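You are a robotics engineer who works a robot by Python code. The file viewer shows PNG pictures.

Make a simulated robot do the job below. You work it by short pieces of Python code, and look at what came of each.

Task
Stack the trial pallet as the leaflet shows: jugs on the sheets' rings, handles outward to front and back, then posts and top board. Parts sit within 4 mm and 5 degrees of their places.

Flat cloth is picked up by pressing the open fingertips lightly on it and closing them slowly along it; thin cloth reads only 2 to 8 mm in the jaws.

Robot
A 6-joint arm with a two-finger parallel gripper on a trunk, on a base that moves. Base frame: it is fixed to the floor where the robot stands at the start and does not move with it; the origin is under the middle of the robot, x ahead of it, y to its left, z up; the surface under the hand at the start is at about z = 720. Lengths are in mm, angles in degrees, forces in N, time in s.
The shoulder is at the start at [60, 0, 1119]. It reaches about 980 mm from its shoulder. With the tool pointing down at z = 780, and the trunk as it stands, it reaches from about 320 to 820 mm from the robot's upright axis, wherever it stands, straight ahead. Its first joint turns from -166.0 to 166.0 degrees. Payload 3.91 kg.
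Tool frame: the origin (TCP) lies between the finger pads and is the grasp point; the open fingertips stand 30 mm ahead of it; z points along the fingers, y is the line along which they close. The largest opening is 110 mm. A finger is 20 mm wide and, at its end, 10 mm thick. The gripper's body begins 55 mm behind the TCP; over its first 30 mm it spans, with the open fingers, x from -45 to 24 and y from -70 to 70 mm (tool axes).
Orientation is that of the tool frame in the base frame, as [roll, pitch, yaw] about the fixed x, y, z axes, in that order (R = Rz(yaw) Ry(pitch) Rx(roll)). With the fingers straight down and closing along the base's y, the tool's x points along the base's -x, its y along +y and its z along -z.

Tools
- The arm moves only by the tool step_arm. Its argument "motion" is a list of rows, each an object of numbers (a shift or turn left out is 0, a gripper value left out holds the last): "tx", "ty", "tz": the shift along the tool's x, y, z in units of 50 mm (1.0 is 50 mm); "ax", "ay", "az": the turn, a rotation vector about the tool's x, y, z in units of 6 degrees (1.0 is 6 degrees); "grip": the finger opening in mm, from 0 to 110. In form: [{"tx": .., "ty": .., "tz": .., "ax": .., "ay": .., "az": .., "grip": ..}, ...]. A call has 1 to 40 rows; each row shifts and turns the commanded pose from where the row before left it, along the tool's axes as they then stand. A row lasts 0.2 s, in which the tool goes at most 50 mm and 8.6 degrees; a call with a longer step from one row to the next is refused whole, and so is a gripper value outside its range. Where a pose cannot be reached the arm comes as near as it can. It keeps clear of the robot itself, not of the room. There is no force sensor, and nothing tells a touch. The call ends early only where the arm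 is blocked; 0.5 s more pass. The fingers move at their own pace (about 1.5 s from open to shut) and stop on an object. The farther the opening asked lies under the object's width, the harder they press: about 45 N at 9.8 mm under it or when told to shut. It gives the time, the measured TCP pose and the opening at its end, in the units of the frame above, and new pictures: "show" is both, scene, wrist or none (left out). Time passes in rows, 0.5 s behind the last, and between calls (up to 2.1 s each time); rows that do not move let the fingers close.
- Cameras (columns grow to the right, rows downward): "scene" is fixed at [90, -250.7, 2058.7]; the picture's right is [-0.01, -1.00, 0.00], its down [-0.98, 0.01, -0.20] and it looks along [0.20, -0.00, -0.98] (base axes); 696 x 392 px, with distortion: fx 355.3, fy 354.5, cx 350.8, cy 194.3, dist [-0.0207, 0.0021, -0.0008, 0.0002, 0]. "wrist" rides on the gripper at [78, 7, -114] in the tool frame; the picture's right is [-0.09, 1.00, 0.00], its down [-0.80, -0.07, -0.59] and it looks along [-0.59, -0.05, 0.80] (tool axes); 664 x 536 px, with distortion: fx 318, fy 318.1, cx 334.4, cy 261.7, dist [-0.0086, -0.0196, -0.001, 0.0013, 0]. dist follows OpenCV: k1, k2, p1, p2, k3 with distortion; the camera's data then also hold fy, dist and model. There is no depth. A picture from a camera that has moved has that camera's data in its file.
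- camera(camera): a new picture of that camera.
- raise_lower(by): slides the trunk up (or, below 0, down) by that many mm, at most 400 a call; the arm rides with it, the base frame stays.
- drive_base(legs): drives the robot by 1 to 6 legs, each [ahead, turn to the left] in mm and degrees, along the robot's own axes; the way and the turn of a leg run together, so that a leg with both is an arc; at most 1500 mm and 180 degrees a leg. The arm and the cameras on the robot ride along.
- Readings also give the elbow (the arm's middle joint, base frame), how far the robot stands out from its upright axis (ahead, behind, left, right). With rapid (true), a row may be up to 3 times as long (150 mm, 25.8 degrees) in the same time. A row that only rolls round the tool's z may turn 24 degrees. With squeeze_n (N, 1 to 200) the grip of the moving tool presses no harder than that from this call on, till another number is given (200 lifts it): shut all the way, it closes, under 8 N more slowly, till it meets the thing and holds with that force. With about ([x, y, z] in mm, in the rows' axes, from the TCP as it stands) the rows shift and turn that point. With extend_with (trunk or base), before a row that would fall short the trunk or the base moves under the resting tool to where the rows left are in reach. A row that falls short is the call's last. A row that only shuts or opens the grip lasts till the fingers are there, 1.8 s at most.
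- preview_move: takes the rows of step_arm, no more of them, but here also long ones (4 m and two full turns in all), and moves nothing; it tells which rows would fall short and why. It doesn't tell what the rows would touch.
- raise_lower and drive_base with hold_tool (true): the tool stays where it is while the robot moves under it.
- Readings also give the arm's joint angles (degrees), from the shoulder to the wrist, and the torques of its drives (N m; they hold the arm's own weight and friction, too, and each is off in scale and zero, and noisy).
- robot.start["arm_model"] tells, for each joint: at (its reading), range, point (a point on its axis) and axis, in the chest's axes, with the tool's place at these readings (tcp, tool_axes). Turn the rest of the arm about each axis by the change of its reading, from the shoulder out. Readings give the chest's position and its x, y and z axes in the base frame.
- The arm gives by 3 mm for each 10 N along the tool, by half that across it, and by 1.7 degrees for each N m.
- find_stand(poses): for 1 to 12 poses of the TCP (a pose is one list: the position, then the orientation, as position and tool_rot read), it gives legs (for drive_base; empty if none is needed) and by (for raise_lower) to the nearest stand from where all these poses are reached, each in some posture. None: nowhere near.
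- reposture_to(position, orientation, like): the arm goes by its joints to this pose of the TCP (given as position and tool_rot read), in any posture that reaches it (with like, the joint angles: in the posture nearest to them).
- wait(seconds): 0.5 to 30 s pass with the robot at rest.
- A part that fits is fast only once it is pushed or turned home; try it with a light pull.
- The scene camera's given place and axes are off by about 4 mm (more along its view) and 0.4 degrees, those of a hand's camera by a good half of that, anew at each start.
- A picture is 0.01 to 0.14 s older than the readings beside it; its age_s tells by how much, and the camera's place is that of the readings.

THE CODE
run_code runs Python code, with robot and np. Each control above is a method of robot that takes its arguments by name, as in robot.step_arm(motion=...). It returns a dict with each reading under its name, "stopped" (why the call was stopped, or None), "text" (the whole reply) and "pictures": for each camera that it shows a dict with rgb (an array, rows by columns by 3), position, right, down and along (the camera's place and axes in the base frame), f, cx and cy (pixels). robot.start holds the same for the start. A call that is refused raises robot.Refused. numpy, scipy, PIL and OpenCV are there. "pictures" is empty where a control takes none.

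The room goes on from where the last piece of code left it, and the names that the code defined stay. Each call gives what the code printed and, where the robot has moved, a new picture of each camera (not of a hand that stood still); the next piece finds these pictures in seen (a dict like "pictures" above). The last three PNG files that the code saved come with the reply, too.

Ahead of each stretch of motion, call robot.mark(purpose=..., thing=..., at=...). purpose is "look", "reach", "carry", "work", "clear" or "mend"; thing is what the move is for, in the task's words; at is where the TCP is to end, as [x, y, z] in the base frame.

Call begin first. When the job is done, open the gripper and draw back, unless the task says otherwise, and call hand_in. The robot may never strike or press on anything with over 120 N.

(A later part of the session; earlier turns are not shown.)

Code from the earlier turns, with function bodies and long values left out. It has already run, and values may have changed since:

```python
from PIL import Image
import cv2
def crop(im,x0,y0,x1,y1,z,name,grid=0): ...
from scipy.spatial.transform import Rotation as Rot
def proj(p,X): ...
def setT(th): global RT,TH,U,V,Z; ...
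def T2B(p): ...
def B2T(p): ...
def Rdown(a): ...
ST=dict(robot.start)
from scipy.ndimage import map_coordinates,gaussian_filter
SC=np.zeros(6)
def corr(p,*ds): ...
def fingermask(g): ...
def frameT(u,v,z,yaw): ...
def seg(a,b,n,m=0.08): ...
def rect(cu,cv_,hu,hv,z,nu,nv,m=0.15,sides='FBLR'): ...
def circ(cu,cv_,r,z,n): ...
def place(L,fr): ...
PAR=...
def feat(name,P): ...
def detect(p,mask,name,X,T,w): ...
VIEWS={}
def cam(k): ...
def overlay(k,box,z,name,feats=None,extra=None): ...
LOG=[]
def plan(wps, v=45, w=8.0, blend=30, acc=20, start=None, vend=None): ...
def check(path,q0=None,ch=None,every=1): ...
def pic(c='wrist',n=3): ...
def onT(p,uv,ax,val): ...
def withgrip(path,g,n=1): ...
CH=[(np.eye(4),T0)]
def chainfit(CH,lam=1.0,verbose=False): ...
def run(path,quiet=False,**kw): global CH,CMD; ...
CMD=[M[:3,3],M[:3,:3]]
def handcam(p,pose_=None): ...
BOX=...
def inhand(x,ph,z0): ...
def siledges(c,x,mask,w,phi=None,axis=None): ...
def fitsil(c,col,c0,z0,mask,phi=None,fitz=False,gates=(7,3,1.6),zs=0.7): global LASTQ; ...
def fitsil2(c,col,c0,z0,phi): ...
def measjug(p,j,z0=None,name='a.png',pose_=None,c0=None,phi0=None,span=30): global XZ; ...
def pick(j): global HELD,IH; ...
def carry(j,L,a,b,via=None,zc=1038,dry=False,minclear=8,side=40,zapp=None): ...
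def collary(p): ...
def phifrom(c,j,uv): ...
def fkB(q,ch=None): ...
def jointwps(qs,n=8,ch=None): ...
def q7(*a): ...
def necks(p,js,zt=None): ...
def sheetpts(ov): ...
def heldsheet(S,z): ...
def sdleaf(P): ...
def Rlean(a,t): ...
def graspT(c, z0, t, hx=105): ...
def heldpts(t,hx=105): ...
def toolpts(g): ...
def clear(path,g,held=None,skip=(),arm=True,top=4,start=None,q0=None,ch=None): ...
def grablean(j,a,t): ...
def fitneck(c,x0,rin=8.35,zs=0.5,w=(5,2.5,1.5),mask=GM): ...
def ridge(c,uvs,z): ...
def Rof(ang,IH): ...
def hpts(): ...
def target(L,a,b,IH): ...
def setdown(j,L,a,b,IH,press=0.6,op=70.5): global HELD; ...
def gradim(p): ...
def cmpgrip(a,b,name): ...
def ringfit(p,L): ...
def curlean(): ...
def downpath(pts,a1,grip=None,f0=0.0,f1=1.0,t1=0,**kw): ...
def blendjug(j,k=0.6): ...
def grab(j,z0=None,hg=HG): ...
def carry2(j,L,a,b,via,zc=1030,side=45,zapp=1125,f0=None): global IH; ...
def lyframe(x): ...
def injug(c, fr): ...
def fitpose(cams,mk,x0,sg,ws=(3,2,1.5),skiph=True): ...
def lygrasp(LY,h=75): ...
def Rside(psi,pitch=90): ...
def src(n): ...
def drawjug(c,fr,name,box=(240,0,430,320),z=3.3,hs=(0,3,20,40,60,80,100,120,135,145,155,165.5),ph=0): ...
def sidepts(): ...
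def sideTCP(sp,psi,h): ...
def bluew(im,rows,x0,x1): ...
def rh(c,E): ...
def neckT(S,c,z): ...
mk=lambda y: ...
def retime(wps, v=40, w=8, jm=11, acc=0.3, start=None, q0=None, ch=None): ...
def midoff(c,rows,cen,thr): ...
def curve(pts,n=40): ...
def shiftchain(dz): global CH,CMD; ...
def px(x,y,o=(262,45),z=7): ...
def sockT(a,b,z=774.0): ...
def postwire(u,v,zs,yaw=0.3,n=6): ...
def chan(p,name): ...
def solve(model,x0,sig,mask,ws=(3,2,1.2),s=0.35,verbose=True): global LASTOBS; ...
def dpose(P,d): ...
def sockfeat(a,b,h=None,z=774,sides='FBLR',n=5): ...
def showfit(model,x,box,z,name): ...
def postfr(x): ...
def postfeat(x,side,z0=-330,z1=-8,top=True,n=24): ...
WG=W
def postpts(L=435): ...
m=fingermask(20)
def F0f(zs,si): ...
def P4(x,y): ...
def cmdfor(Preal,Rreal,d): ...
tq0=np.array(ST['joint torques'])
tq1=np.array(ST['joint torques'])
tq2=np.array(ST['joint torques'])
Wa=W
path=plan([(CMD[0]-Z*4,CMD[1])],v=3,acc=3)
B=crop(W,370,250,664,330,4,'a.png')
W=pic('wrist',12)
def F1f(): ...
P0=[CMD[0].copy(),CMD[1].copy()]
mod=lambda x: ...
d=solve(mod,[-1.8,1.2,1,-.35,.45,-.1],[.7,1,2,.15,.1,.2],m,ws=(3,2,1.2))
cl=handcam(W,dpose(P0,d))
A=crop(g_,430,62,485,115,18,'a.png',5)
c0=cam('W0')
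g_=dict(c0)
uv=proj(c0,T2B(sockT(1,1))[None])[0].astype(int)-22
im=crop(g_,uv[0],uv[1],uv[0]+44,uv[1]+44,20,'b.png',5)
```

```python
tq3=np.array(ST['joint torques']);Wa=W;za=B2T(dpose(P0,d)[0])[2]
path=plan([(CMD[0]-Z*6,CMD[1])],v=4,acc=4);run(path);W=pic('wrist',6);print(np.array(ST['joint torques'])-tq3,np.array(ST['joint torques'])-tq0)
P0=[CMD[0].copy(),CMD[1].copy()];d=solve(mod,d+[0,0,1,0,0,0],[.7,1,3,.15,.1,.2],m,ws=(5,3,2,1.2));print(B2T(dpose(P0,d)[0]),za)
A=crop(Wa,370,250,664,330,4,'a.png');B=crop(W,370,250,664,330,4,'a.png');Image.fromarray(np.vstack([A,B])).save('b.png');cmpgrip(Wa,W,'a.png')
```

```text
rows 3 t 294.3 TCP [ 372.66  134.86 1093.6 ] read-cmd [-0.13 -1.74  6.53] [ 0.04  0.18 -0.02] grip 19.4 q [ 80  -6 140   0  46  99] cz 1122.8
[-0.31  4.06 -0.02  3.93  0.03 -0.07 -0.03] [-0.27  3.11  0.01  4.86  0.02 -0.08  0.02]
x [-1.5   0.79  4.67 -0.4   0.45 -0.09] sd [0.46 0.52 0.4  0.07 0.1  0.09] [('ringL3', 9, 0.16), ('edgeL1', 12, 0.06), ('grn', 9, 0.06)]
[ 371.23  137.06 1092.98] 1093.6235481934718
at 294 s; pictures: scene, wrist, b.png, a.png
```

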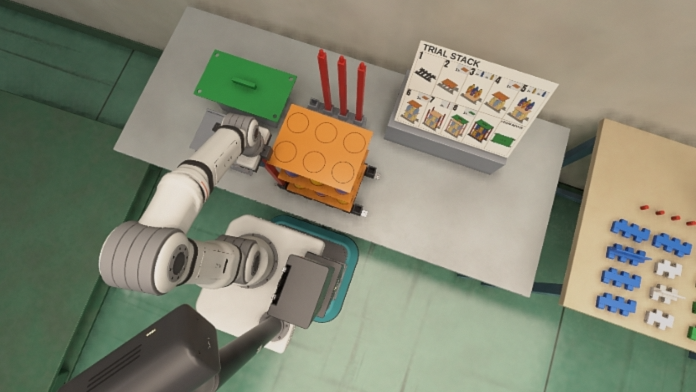

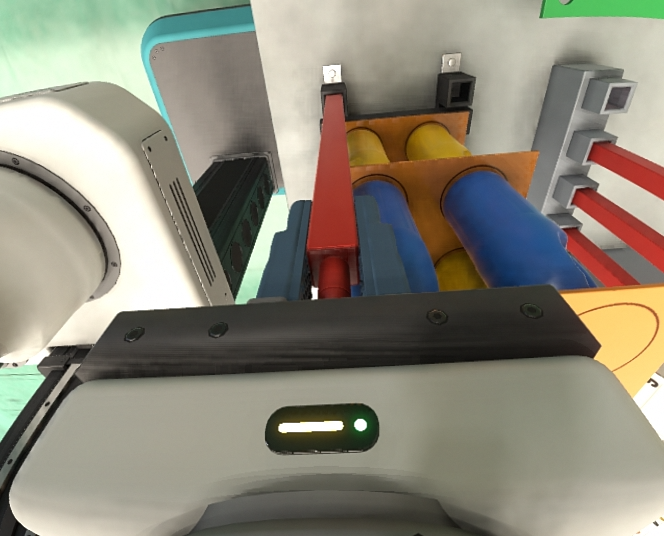

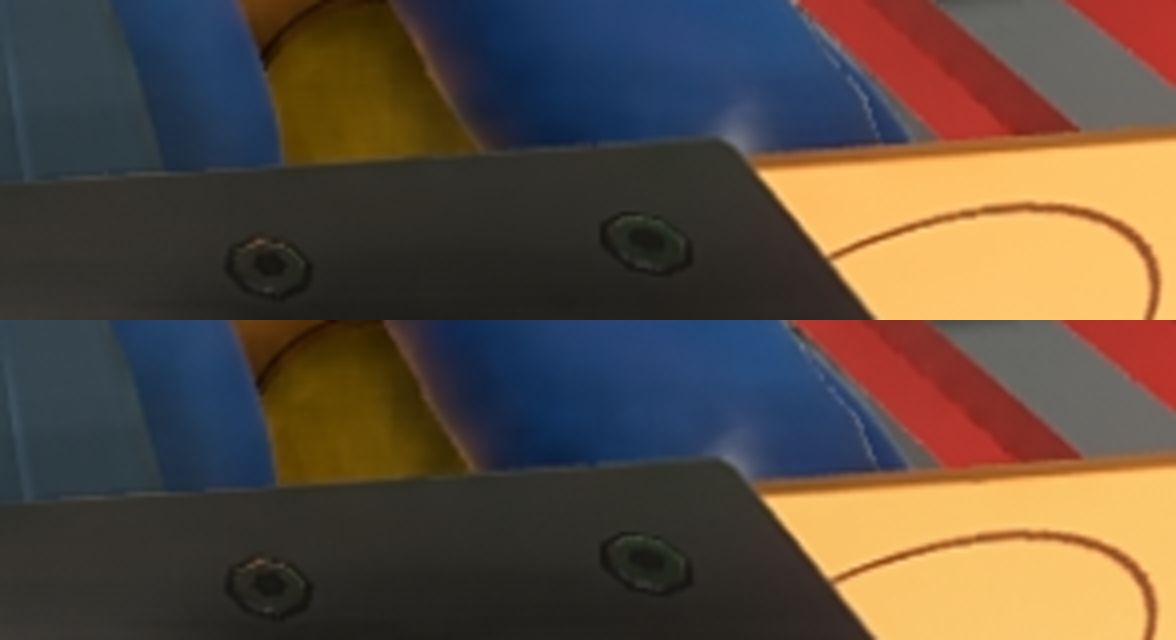

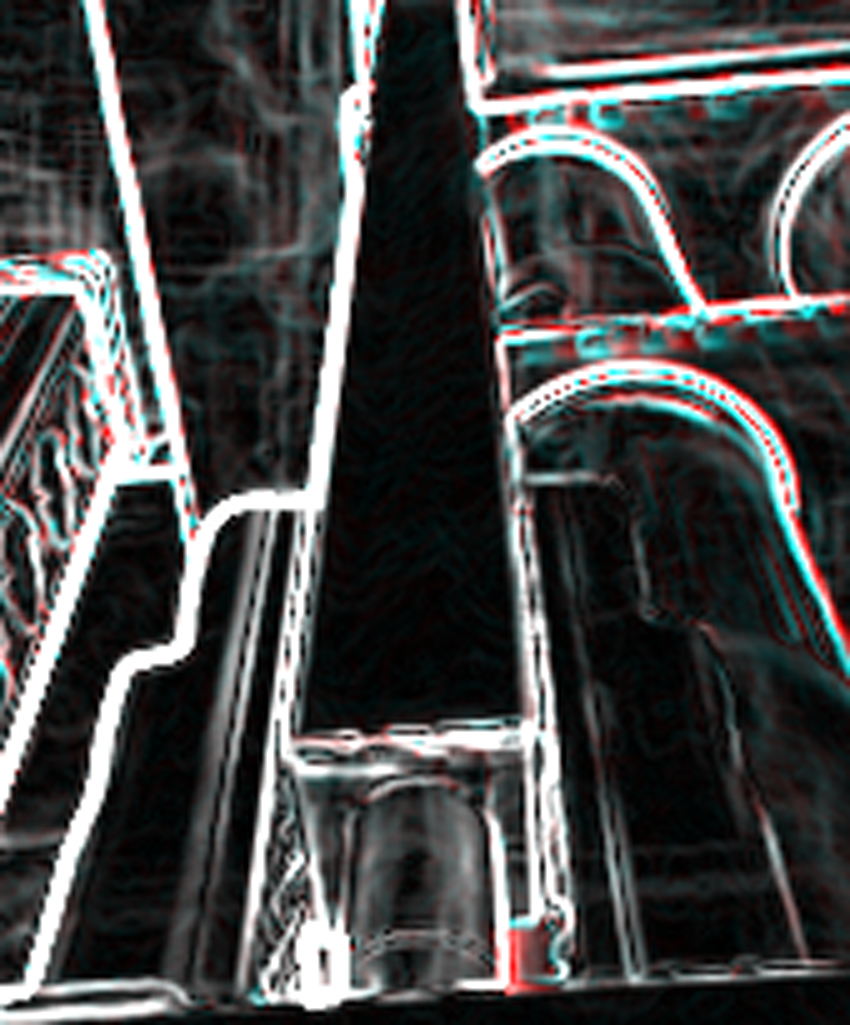

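```python
def unload():
    # leave the reading under contact out of the estimate of the commanded pose
    global CMD,CH
    A=CH[-1][0];M=chainfit(CH[:-1],0.85)@np.linalg.inv(CH[-2][0])@A;CH[-1]=(A,M);CMD=[M[:3,3],M[:3,:3]]
unload();print(B2T(CMD[0]))
ZSEAT=1093.2;PFL=sockT(-1,1);BOX['pFL']=([PFL[0]-10,PFL[1]-10,730],[PFL[0]+10,PFL[1]+10,1129])
p0=B2T(CMD[0]);R0=CMD[1].copy()
robot.mark(purpose='clear',thing='post',at=T2B([p0[0],p0[1],1175]).tolist())
run([(T2B(p0+[0,0,5]),R0,None),(T2B(p0+[0,0,5]),R0,48)]);Wr=pic('wrist',4)
pg=np.array([694.3,70.3,1145.0]);Rg=Rdown(90.35);p0=B2T(CMD[0])
path=plan([(T2B([p0[0],p0[1],1178]),R0),(T2B([470,120,1215]),R0),(T2B([655,76,1243]),Rg),(T2B([pg[0],pg[1],1228]),Rg),(T2B(pg),Rg)],v=44,acc=12,blend=16)
ok=check(path)[0];o=clear(path,48,top=6);print(len(path))
crop(Wr,290,60,390,310,4,'a.png');
```

```text
[ 372.79  136.6  1087.07]
  rows 2 t 295.2 TCP [ 373.63  135.97 1091.6 ] read-cmd [ 0.85 -0.63 -0.47] [ 0.04  0.08 -0.02] grip 48.3 q [ 81  -6 140   0  46  99] cz 1122.5
check True rows 15 min [ 81. -12.  71.  -0.  47.  88.] max [ 92.  32. 139.   0.  81.  99.] end [92. 32. 77. -0. 70. 88.] maxstep [ 2.  7. 10.  0.  6.  2.] 0.0
clear [(5.4, 'fing', 'post2', 11.5), (10.0, 'fing', 'pFL', 3.5), (11.7, 'fing', 'stack', 0.5), (15.0, 'body', 'post2', 15.0), (16.1, 'body', 'post3', 15.0), (22.0, 'body', 'pFL', 0.5)]
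15
at 295 s; pictures: scene, wrist, a.png
```

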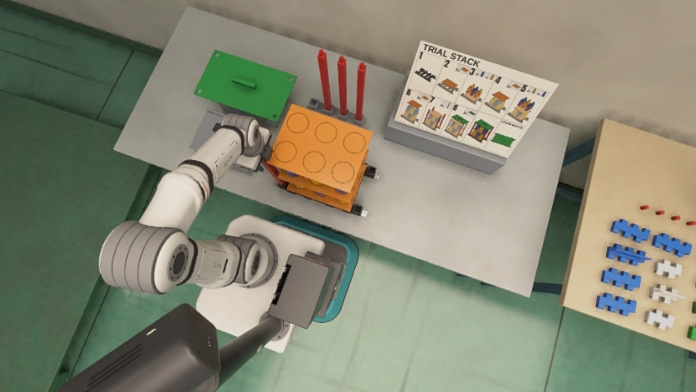

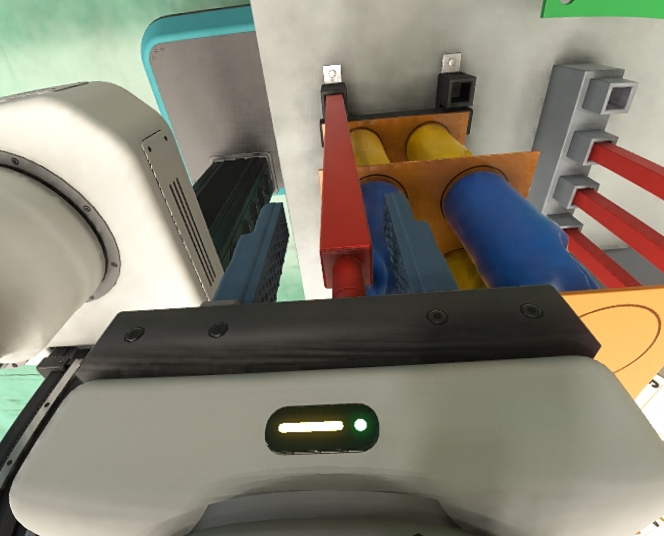

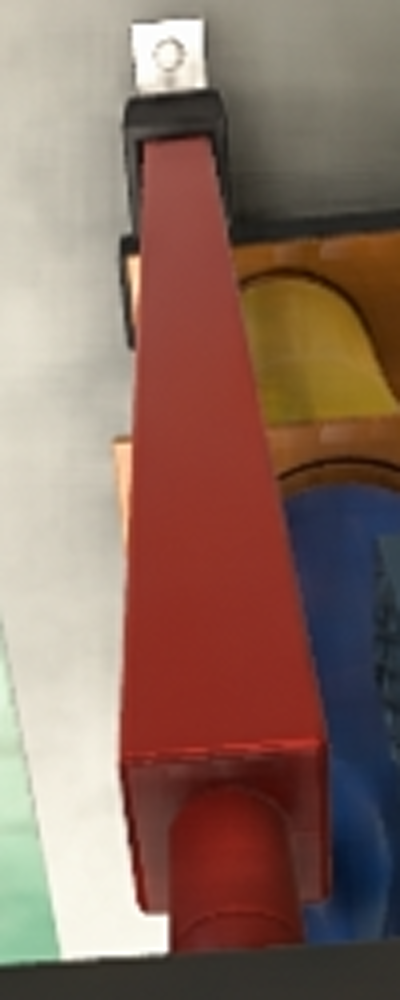

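```python
W=pic('wrist',8);cmpgrip(Wr,W,'a.png');m2=fingermask(48)
P0=[CMD[0].copy(),CMD[1].copy()]
def tabfeat(a,b):
    return []
mod=lambda x:(handcam(W,dpose(P0,x)),F1f()+[('edgeL1',)+feat('edgeL1:B',PAR),('edgeL2',)+feat('edgeL2:B',PAR)])
mm=m2.copy();cv2.fillPoly(mm,[np.array([[322,90],[346,90],[376,250],[316,250]],np.int32)],1)
d=solve(mod,[-1.8,1.2,0,-.35,.45,-.1],[1.5,1.5,2,.3,.3,.3],mm,ws=(4,3,2,1.2));cl=handcam(W,dpose(P0,d));print(B2T(dpose(P0,d)[0]));showfit(mod,d,(300,0,664,360),3.6,'b.png')
md=lambda x:(cl,postfeat(x,1,z0=-320,z1=-6,top=False)+[('lum',)+place([seg([-10,10,0],[10,10,0],6,0.1)],postfr(x))])
xp=solve(md,[376,136,1105,0.35,-4,0],[3,3,3,.3,4,2],m2,ws=(5,3,2,1.2));showfit(md,xp,(290,60,390,310),4,'c.png')
```

```text
x [-1.01 -0.2  -1.68 -0.32  0.01 -0.02] sd [0.64 0.72 0.31 0.1  0.11 0.11] [('ringL3', 8, 0.19), ('edgeL1', 11, 0.1), ('grn', 9, 0.09), ('edgeL1', 3, 0.15), ('edgeL2', 3, 0.8)]
[ 371.92  136.29 1090.3 ]
x [ 376.96  135.82 1104.09    0.35   -1.37   -0.32] sd [0.12 0.59 0.91 0.3  0.29 1.38] [('red', 45, 0.16), ('lum', 5, 0.16)]
at 295 s; pictures: a.png, b.png, c.png
```

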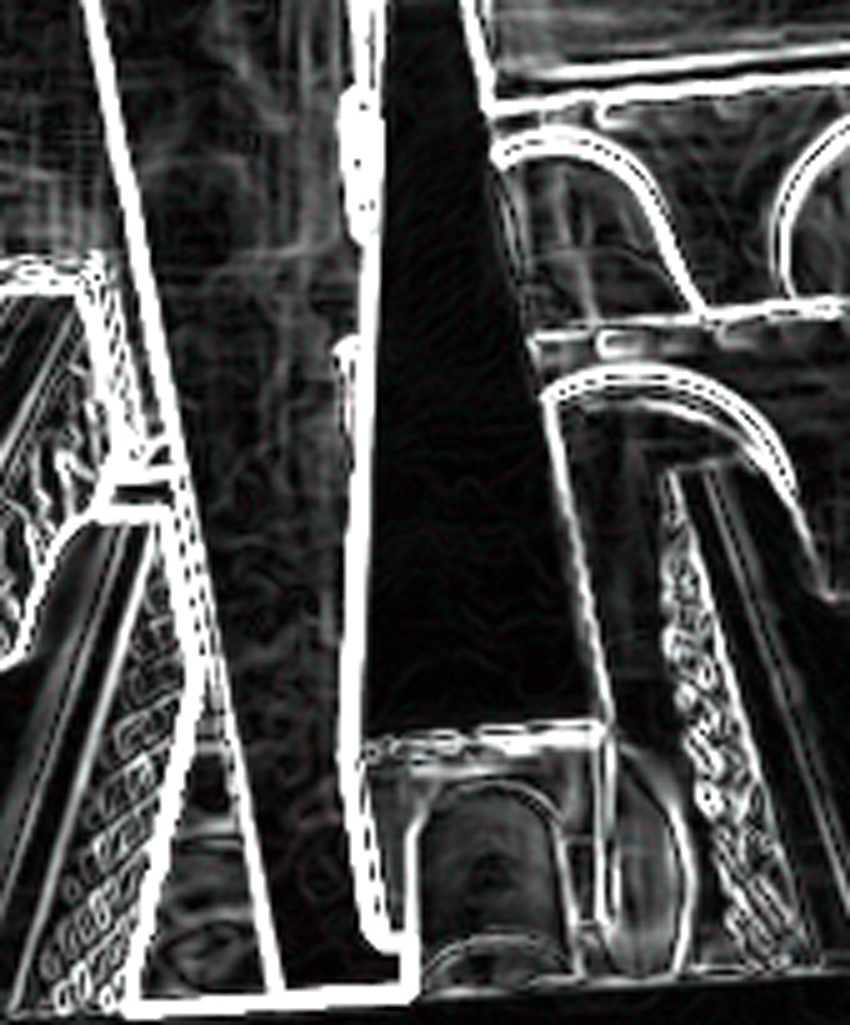

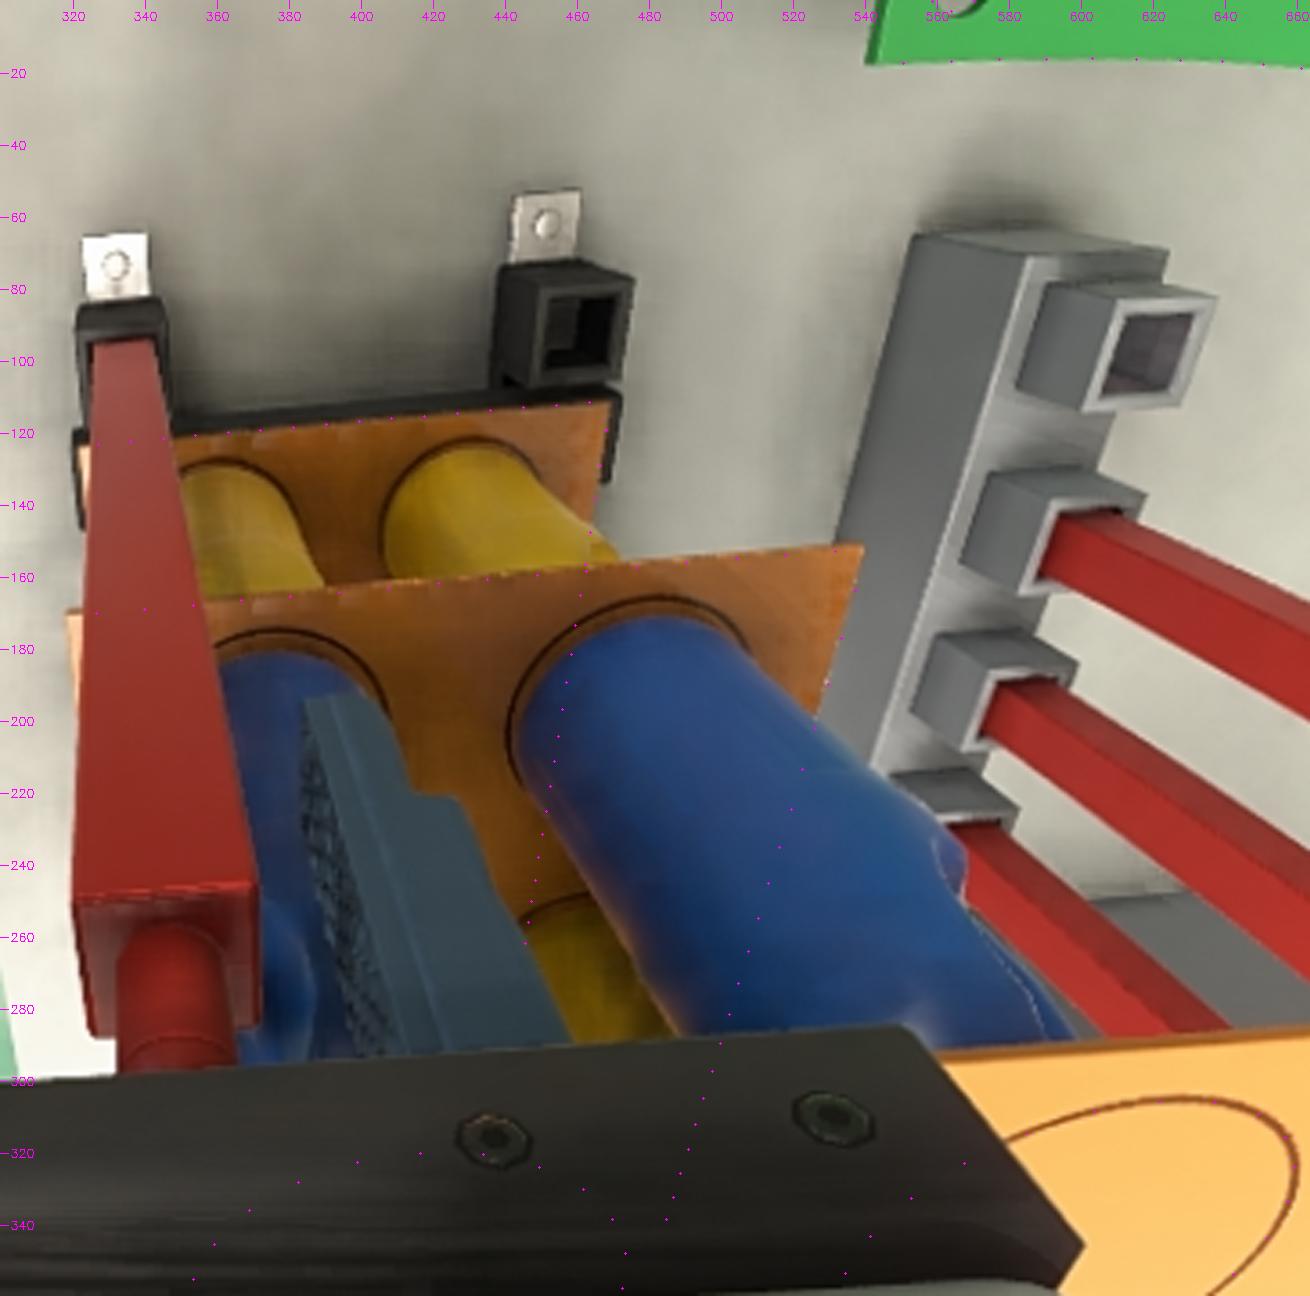

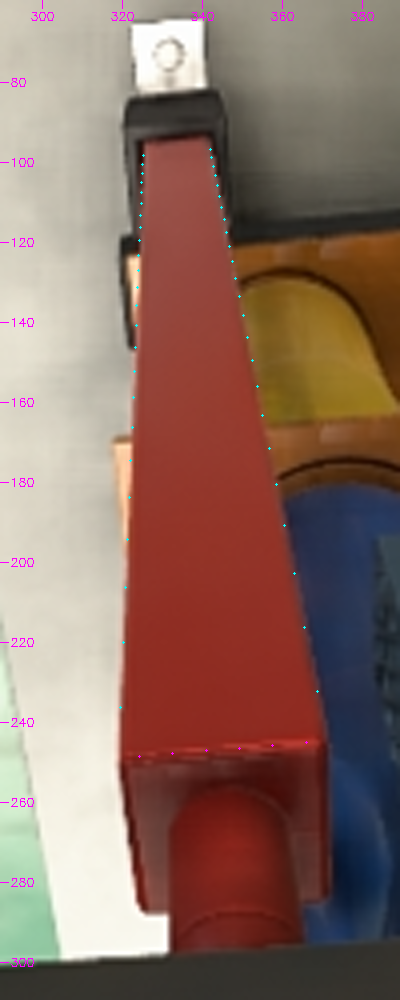

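```python
_det0=globals().get('_det0',detect)
def detect(p,mask,name,X,T,w):
    if name[-1] not in '+-':return _det0(p,mask,name,X,T,w)
    uv=proj(p,X);t=proj(p,X+T*0.5)-uv;t/=np.linalg.norm(t,axis=1)[:,None]+1e-9;n=np.c_[-t[:,1],t[:,0]]
    H,Wd=p['rgb'].shape[:2];key='_I'+name[:3];I=gaussian_filter(chan(p,name),0.4)
    s_=np.arange(-w-1,w+1.01,0.125);ok=(uv[:,0]>4)&(uv[:,0]<Wd-5)&(uv[:,1]>4)&(uv[:,1]<H-5)
    if mask is not None: ok&=mask[np.clip(uv[:,1].astype(int),0,H-1),np.clip(uv[:,0].astype(int),0,Wd-1)]==0
    prof=0
    for dt in(-1,0,1):
        q=uv[:,None]+n[:,None]*s_[None,:,None]+t[:,None]*dt;prof=prof+map_coordinates(I,[q[...,1],q[...,0]],order=3,mode='nearest')/3
    sc=(prof[:,12:-4]-prof[:,4:-12])*(1 if name[-1]=='+' else -1)
    i=sc.argmax(1);ok&=(i>0)&(i<sc.shape[1]-1)&(sc.max(1)>5)
    off=s_[8:-8][i];return np.where(ok)[0],(uv+n*off[:,None])[ok],n[ok]
def sockin(P,a,b,sides='FBLR',n=5,h=None):
    fr=frameT(P['pu'],P['pv'],P['sZ'],P['pyaw']);h=h or P['si'];return place(rect(a*P['su2'],b*P['sv2'],h,h,0,n,n,0.2,sides),fr)
PAR.update(sZ=768.,su2=79.8,sv2=148.,si=10.9)
X,T=sockin(PAR,1,1);uv=proj(cl,X);t=proj(cl,X+T)-uv;n=np.c_[-t[:,1],t[:,0]];print('normal points inward',((uv.mean(0)-uv)*n).sum(1).min()>0)
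lg=[l for l in LOG if abs(l[0]-283.7)<0.05][0]
NV={'G':dict(W=WG,P=[lg[1],lg[2]],m=fingermask(20)),'R':dict(W=W,P=P0,m=mm)}
def tile(c,P,a,b,z=10,h=22):
    X=sockin(P,a,b)[0];uv=proj(c,X);o=uv.mean(0).astype(int)-h
    im=np.pad(c['rgb'],((60,60),(60,60),(0,0)));t=im[o[1]+60:o[1]+60+2*h,o[0]+60:o[0]+60+2*h];t=(np.clip(t/130.,0,1)**0.65*255).astype(np.uint8);t=cv2.resize(t,None,fx=z,fy=z,interpolation=cv2.INTER_CUBIC)
    for q in (uv-o+.5)*z:cv2.circle(t,(int(q[0]),int(q[1])),2,(255,0,255),-1)
    return t
SV=[('W0',1,1),('W0',1,-1),('W1',1,1),('W1',1,-1),('W1',-1,1),('W5',1,-1),('W6',1,-1),('G',1,1),('G',-1,1),('R',1,1)]
def getc(k):return cam(k) if k in VIEWS else handcam(NV[k]['W'],dpose(NV[k]['P'],NV[k].get('d',np.zeros(6))))
NV['R']['d']=d
ts=[tile(getc(k),PAR,a,b,8) for k,a,b in SV];Image.fromarray(np.vstack([np.hstack(ts[:5]),np.hstack(ts[5:])])).save('a.png')
```

```text
normal points inward False
at 295 s; pictures: a.png
```

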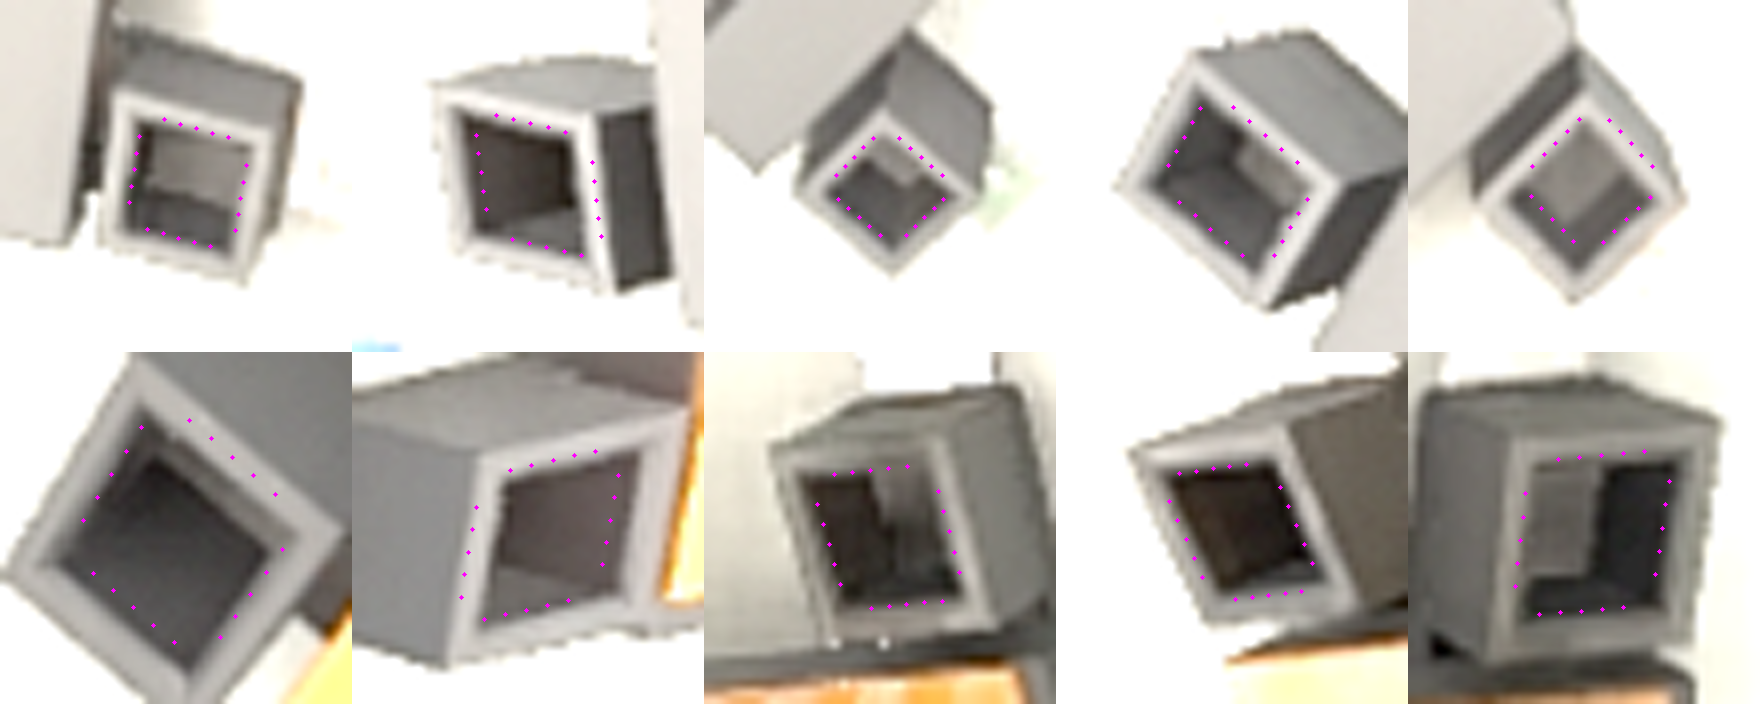

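```python
def P36(x,y):return [300+x/3.6-.5,y/3.6-.5]
for nm,z,uv in (('L1',768.8,[P36(78,446),P36(610,402)]),('L2',937.7,[P36(66,611),P36(865,545)]),('deck',766,[P36(72,432),P36(623,394)]),('sockO',774,[P36(76,330),P36(167,322),P36(539,287),P36(636,277),P36(527,386),P36(622,378)]),('tab',724,[P36(116,266),P36(546,224)])):
    P=onT(cl,np.array(uv),2,z);print(nm,P[:,:2].round(1).tolist(),np.linalg.norm(P[1]-P[0]).round(1))
g_=dict(cl);g_['rgb']=(np.clip(W['rgb']/160.,0,1)**0.7*255).astype(np.uint8);crop(g_,310,50,490,180,9,'a.png',10)
c0=cam('W1');g_=dict(c0);g_['rgb']=(np.clip(c0['rgb']/230.,0,1)**0.7*255).astype(np.uint8);PAR.update(sZ=774.,si=11.4)
overlay(g_,(200,0,560,260),4,'b.png',['slats'],np.vstack([sockin(PAR,a,b)[0] for a in(1,-1) for b in(1,-1)]))
```

```text
L1 [[357.3, 113.8], [546.5, 113.5]] 189.3
L2 [[358.2, 115.8], [546.5, 116.5]] 188.4
deck [[355.5, 118.1], [551.8, 115.2]] 196.4
sockO [[360.6, 151.8], [391.2, 151.7], [514.9, 152.6], [546.9, 153.3], [514.7, 122.1], [547.4, 122.3]] 30.6
tab [[375.4, 164.3], [530.9, 165.7]] 155.6
at 295 s; pictures: a.png, b.png
```

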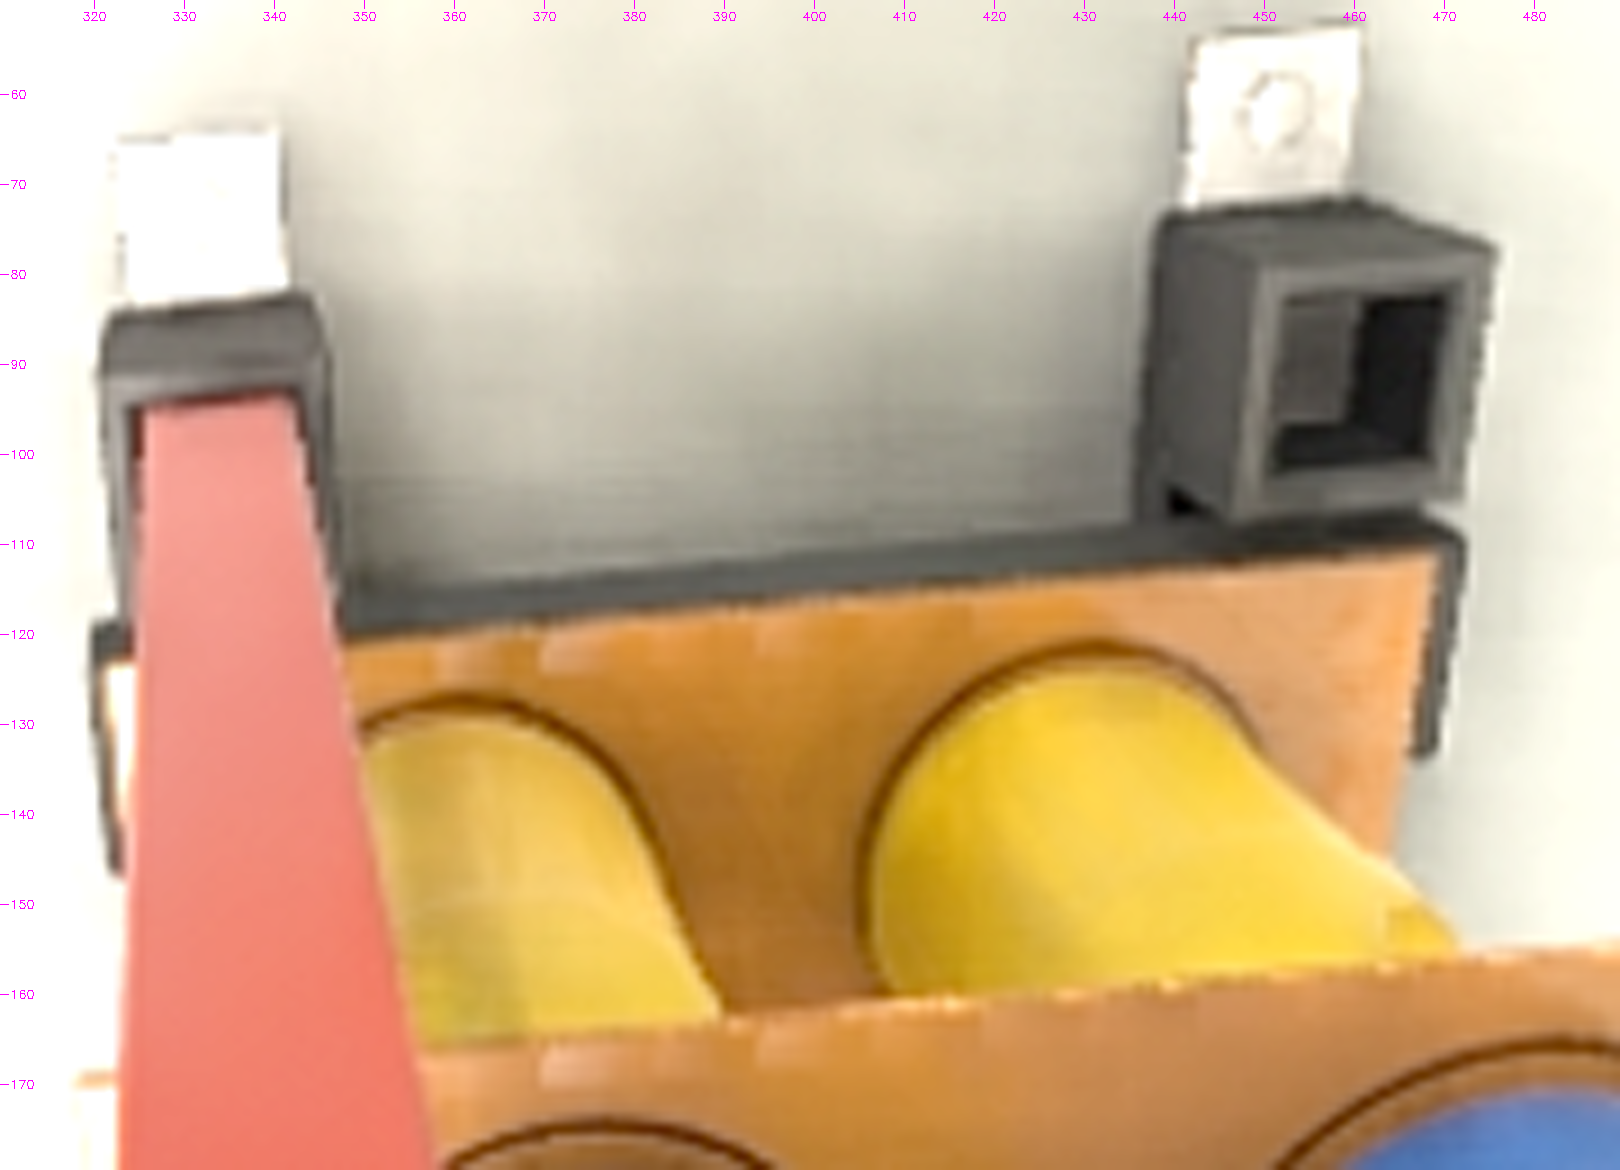

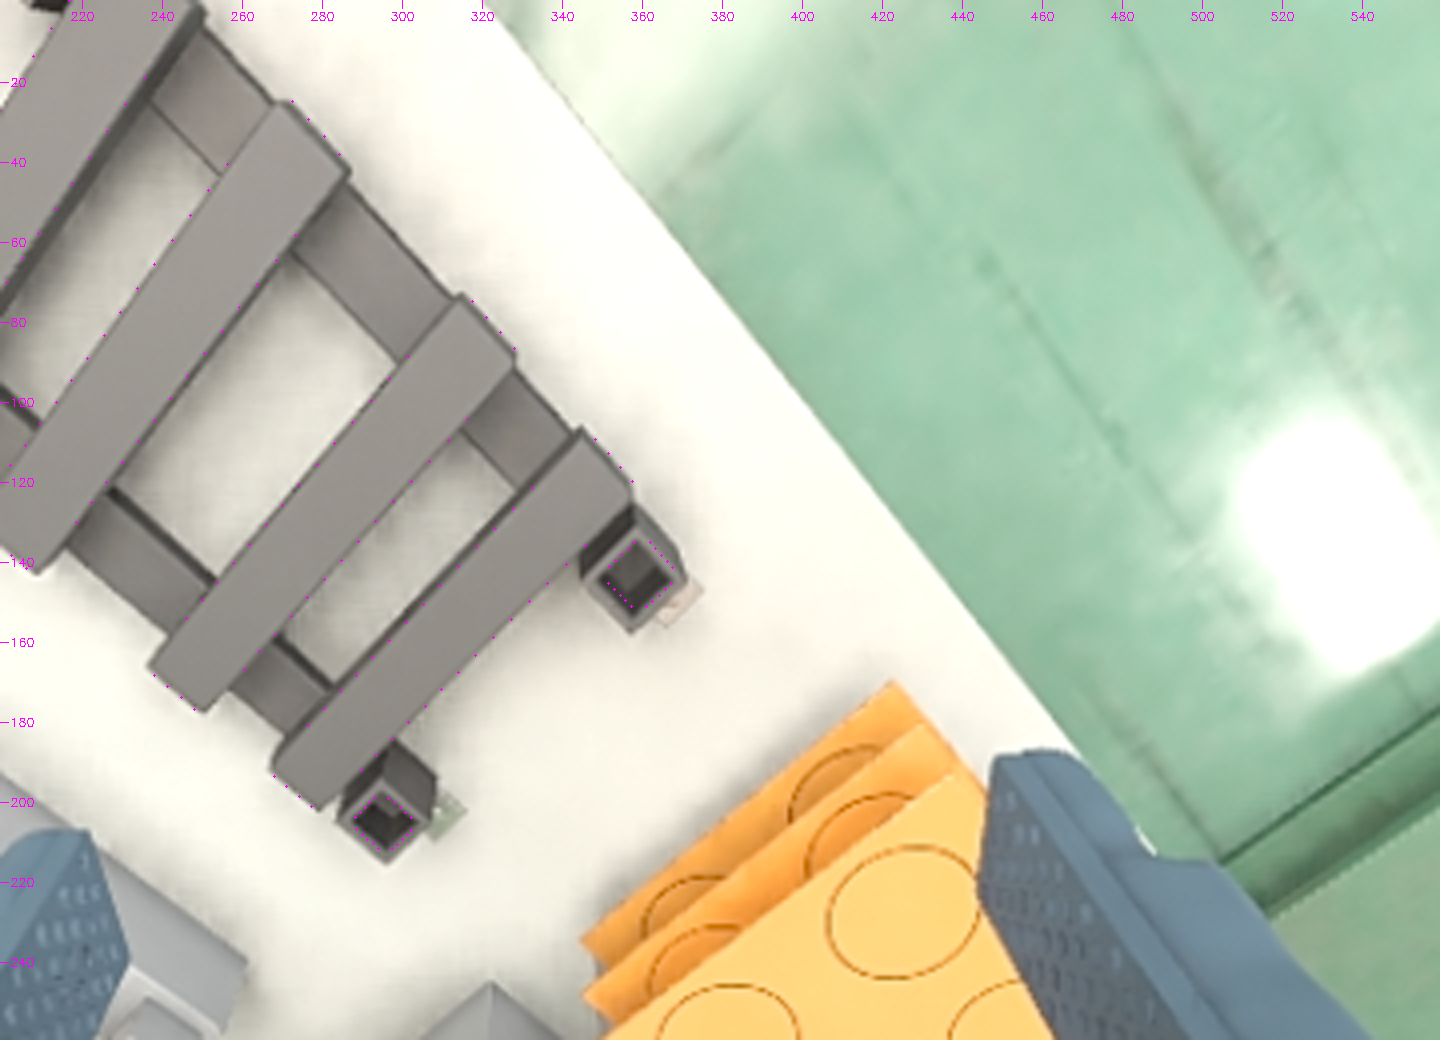

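```python
def holesf(P,n=12):
    fr=frameT(P['bu'],P['bv'],P['bz'],P['byaw']);return place(sum([circ(a*P['hsu'],b*P['hsv'],P['bhr'],0,n) for a in(1,-1) for b in(1,-1)],[]),fr)
PAR.update(hsu=79.8,hsv=148.,su2=78.,pu=453.,si=11.0)
names='pu pv pyaw su2 sv2 sZ si bu bv bz byaw bhu bhv hsu hsv bhr'.split();views=['W0','W1','W5','W6','G','R']
VF={'W0':['rings1','board','H'],'W1':['rings1','rings2','rings3','board','H'],'W5':['ringL1','edgeL1'],'W6':['ringL1','edgeL1'],'G':['ringL3','edgeL1:L','edgeL2:L','edgeL3:LB','board','H'],'R':['ringL3','edgeL1:L','edgeL2:L','board','H']}
def bundle(names,views,ws=(3,2,1.2),pri={}):
    nf=len(names);x0=np.r_[[PAR[n] for n in names],np.zeros(6*len(views))];x=x0.copy()
    sig=np.r_[[pri.get(n,10) for n in names],np.concatenate([[.7,.7,.7,.08,.08,.08] if k in VIEWS else [2,2,2,.4,.4,.3] for k in views])]
    def camv(k,dd):
        if k in VIEWS:
            c=cam(k);q=dict(c);q['position']=c['position']+T2B(dd[:3]);R=Rot.from_rotvec(T2B(np.radians(dd[3:]))).as_matrix()
            for a in('right','down','along'):q[a]=R@np.array(c[a])
            return q
        return handcam(NV[k]['W'],dpose(NV[k]['P'],dd))
    def feats(k,P):
        F=[]
        for f in VF[k]:F.append(('holes',)+holesf(P) if f=='H' else (f.split(':')[0],)+feat(f,P))
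        return F+[('drk+',)+sockin(P,a,b) for kk,a,b in SV if kk==k]
    for i,k in enumerate(views):
        if k in NV:x[nf+6*i:nf+6*i+6]=NV[k].get('d',np.zeros(6))
    for w in ws:
        P=dict(PAR,**dict(zip(names,x)));obs={k:[detect(camv(k,x[nf+6*i:nf+6*i+6]),(VIEWS if k in VIEWS else NV)[k]['m'],nm,X,T,w) for nm,X,T in feats(k,P)] for i,k in enumerate(views)}
        def rv(x,i,sep=False):
            k=views[i];P=dict(PAR,**dict(zip(names,x)));c=camv(k,x[nf+6*i:nf+6*i+6]);o=[((proj(c,X[j])-uv)*n).sum(1) if len(j) else np.zeros(0) for (nm,X,T),(j,uv,n) in zip(feats(k,P),obs[k])]
            return o if sep else np.concatenate(o)
        for it in range(5):
            H=np.diag(1/sig**2);g=(x-x0)/sig**2
            for i in range(len(views)):
                r=rv(x,i);J=np.zeros((len(r),len(x)))
                for j in list(range(nf))+list(range(nf+6*i,nf+6*i+6)):
                    e=np.zeros(len(x));e[j]=1e-3;J[:,j]=(rv(x+e,i)-r)/1e-3
                Wt=1/(1+(r/(0.35*max(1,w*(1-it/3))))**2)/0.6**2;H+=J.T@(J*Wt[:,None]);g+=J.T@(Wt*r)
            x=x-np.linalg.solve(H,g)
    sd=np.sqrt(np.diag(np.linalg.inv(H)));PAR.update(dict(zip(names,x)));print(' '.join('%s=%.2f(%.2f)'%(n,x[j],sd[j]) for j,n in enumerate(names)))
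    C={}
    for i,k in enumerate(views):
        dd=x[nf+6*i:nf+6*i+6];C[k]=camv(k,dd)
        if k in NV:NV[k]['d']=dd
        print(k,dd.round(2),[(f[0],len(r),round(float(np.median(np.abs(r))),2)) for f,r in zip(feats(k,PAR),rv(x,i,True)) if len(r)])
    return C
PAR0=dict(PAR);C=bundle(names,views)
ts=[tile(C[k],PAR,a,b,8) for k,a,b in SV];Image.fromarray(np.vstack([np.hstack(ts[:5]),np.hstack(ts[5:])])).save('a.png')
```

```text
pu=454.04(0.24) pv=-11.15(0.15) pyaw=0.39(0.05) su2=77.71(0.18) sv2=147.87(0.12) sZ=772.42(0.36) si=10.63(0.07) bu=651.88(0.50) bv=375.21(5.78) bz=874.89(0.58) byaw=0.32(0.10) bhu=96.65(0.34) bhv=165.23(5.77) hsu=78.20(0.34) hsv=148.32(5.78) bhr=7.27(0.14)
W0 [ 0.03 -0.05 -0.19  0.01  0.   -0.01] [('rings1', 144, 0.05), ('board', 33, 0.06), ('holes', 24, 0.15), ('drk+', 20, 0.21), ('drk+', 20, 0.07)]
W1 [-0.08 -0.1   0.19 -0.   -0.01 -0.  ] [('rings1', 62, 0.07), ('rings2', 23, 0.08), ('rings3', 22, 0.08), ('board', 10, 0.17), ('holes', 12, 0.51), ('drk+', 20, 0.08), ('drk+', 20, 0.18), ('drk+', 20, 0.18)]
W5 [ 0.02 -0.02 -0.07  0.01 -0.    0.  ] [('ringL1', 93, 0.06), ('edgeL1', 35, 0.18), ('drk+', 20, 0.18)]
W6 [-0.01  0.02 -0.02  0.    0.   -0.  ] [('ringL1', 9, 0.07), ('edgeL1', 10, 0.58), ('drk+', 20, 0.07)]
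G [-2.56 -1.   -1.51  0.   -0.13  0.12] [('ringL3', 29, 0.12), ('edgeL1', 13, 0.07), ('edgeL2', 6, 0.92), ('board', 18, 0.08), ('holes', 15, 0.29), ('drk+', 18, 0.16), ('drk+', 20, 0.31)]
R [-0.44 -0.77 -1.82 -0.25  0.1   0.01] [('ringL3', 8, 0.05), ('edgeL1', 11, 0.08), ('board', 9, 0.06), ('drk+', 20, 0.3)]
at 295 s; pictures: a.png
```

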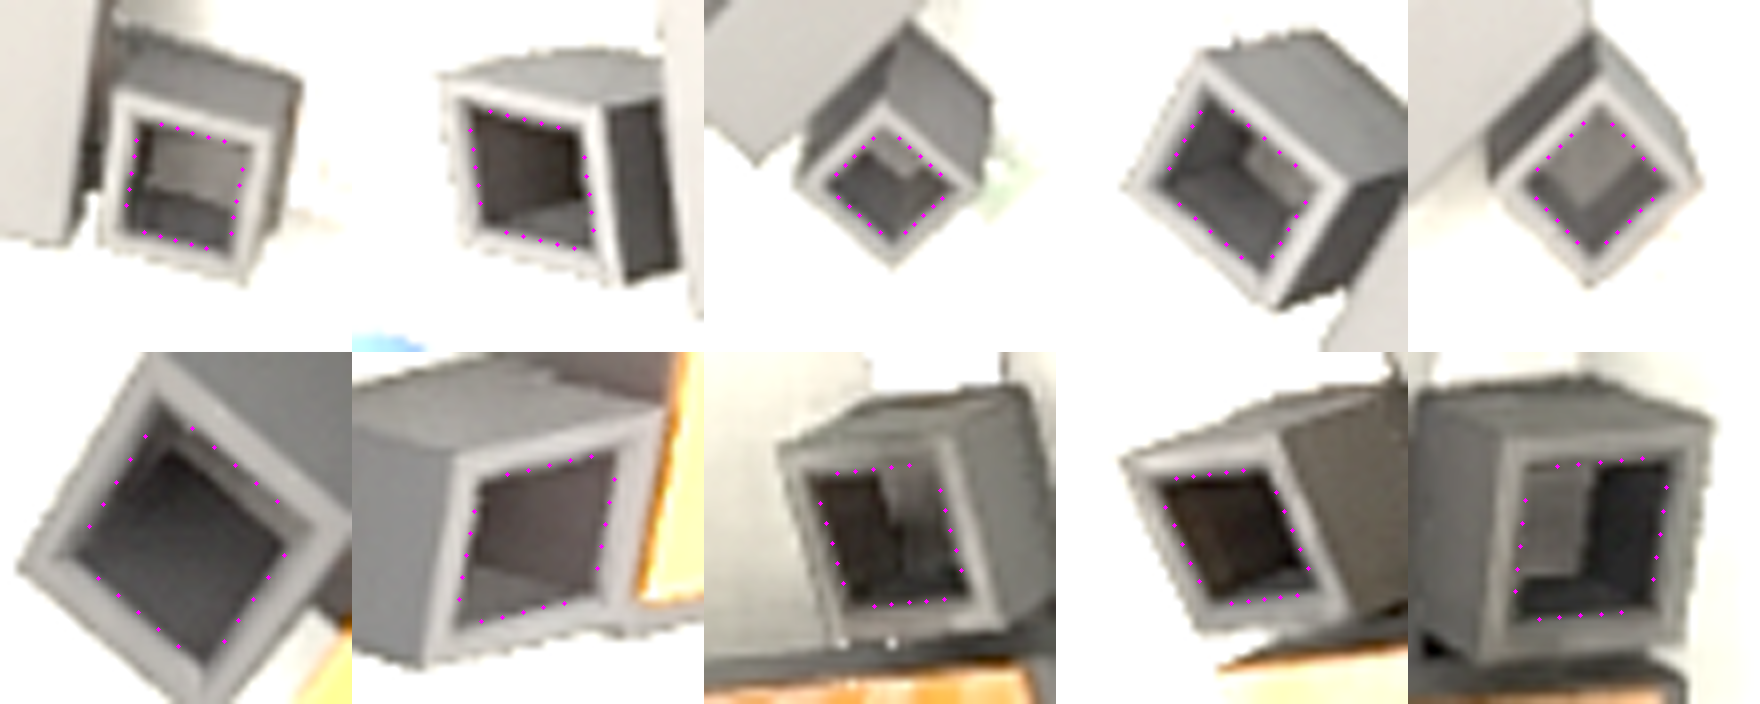

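```python
PAR.update(su=77.9,sv=147.9,su2=77.9,sv2=147.9,si=10.7,sz=PAR['sZ']-PAR['pz'],bv=375.3,bhv=165.3,hsv=148.2,hsu=78.0);ZSK=PAR['sZ']
def sockT(a,b,z=None):
    P=frameT(PAR['pu'],PAR['pv'],ZSK if z is None else z,PAR['pyaw']);return B2T(P[0]+P[1]@np.array([a*PAR['su'],b*PAR['sv'],0]))
def addpost(nm,a,b):
    s_=sockT(a,b);BOX[nm]=([s_[0]-10,s_[1]-10,730],[s_[0]+10,s_[1]+10,1129])
addpost('pFL',-1,1)
pg=np.array([694.5,69.8,1145.0]);Rg=Rdown(90.35);p0=B2T(CMD[0]);R0=CMD[1].copy()
path=plan([(T2B([p0[0]+2,p0[1],1182]),R0),(T2B([470,120,1220]),R0),(T2B([665,74,1250]),Rg),(T2B([pg[0],pg[1],1238]),Rg),(T2B(pg),Rg)],v=44,acc=12,blend=14)
ok=check(path)[0];o=clear(path,48,top=6);assert ok and o[0][0]>7
robot.mark(purpose='reach',thing='post',at=T2B(pg).tolist())
run(withgrip(path,0),squeeze_n=30);W=pic('wrist',6);WG2=W;PG2=[CMD[0].copy(),CMD[1].copy()];cmpgrip(WG,W,'a.png')
S=pic('scene',5);s1=sockT(-1,1);overlay(corr(S,SC),(250,140,300,195),16,'b.png',[],np.vstack([postwire(s1[0],s1[1],(1105,),n=4),T2B([s1[0],s1[1],1127])[None]]))
```

```text
check True rows 16 min [ 81. -13.  68.  -0.  47.  88.] max [ 92.  32. 139.   0.  83.  99.] end [92. 32. 77. -0. 70. 88.] maxstep [ 2.  6. 10.  0.  6.  2.] 0.0
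clear [(10.7, 'fing', 'post2', 12.5), (11.4, 'fing', 'pFL', 0.5), (11.7, 'fing', 'stack', 1.0), (15.0, 'body', 'post2', 16.0), (16.0, 'body', 'post3', 16.0), (21.8, 'body', 'pFL', 0.5)]
  rows 17 t 300.7 TCP [ 695.09   68.83 1144.5 ] read-cmd [ 0.59 -0.97 -0.5 ] [-0.1  -0.    0.05] grip 19.6 q [92 32 77  0 70 88] cz 1122.6
at 301 s; pictures: scene, wrist, a.png, b.png
```

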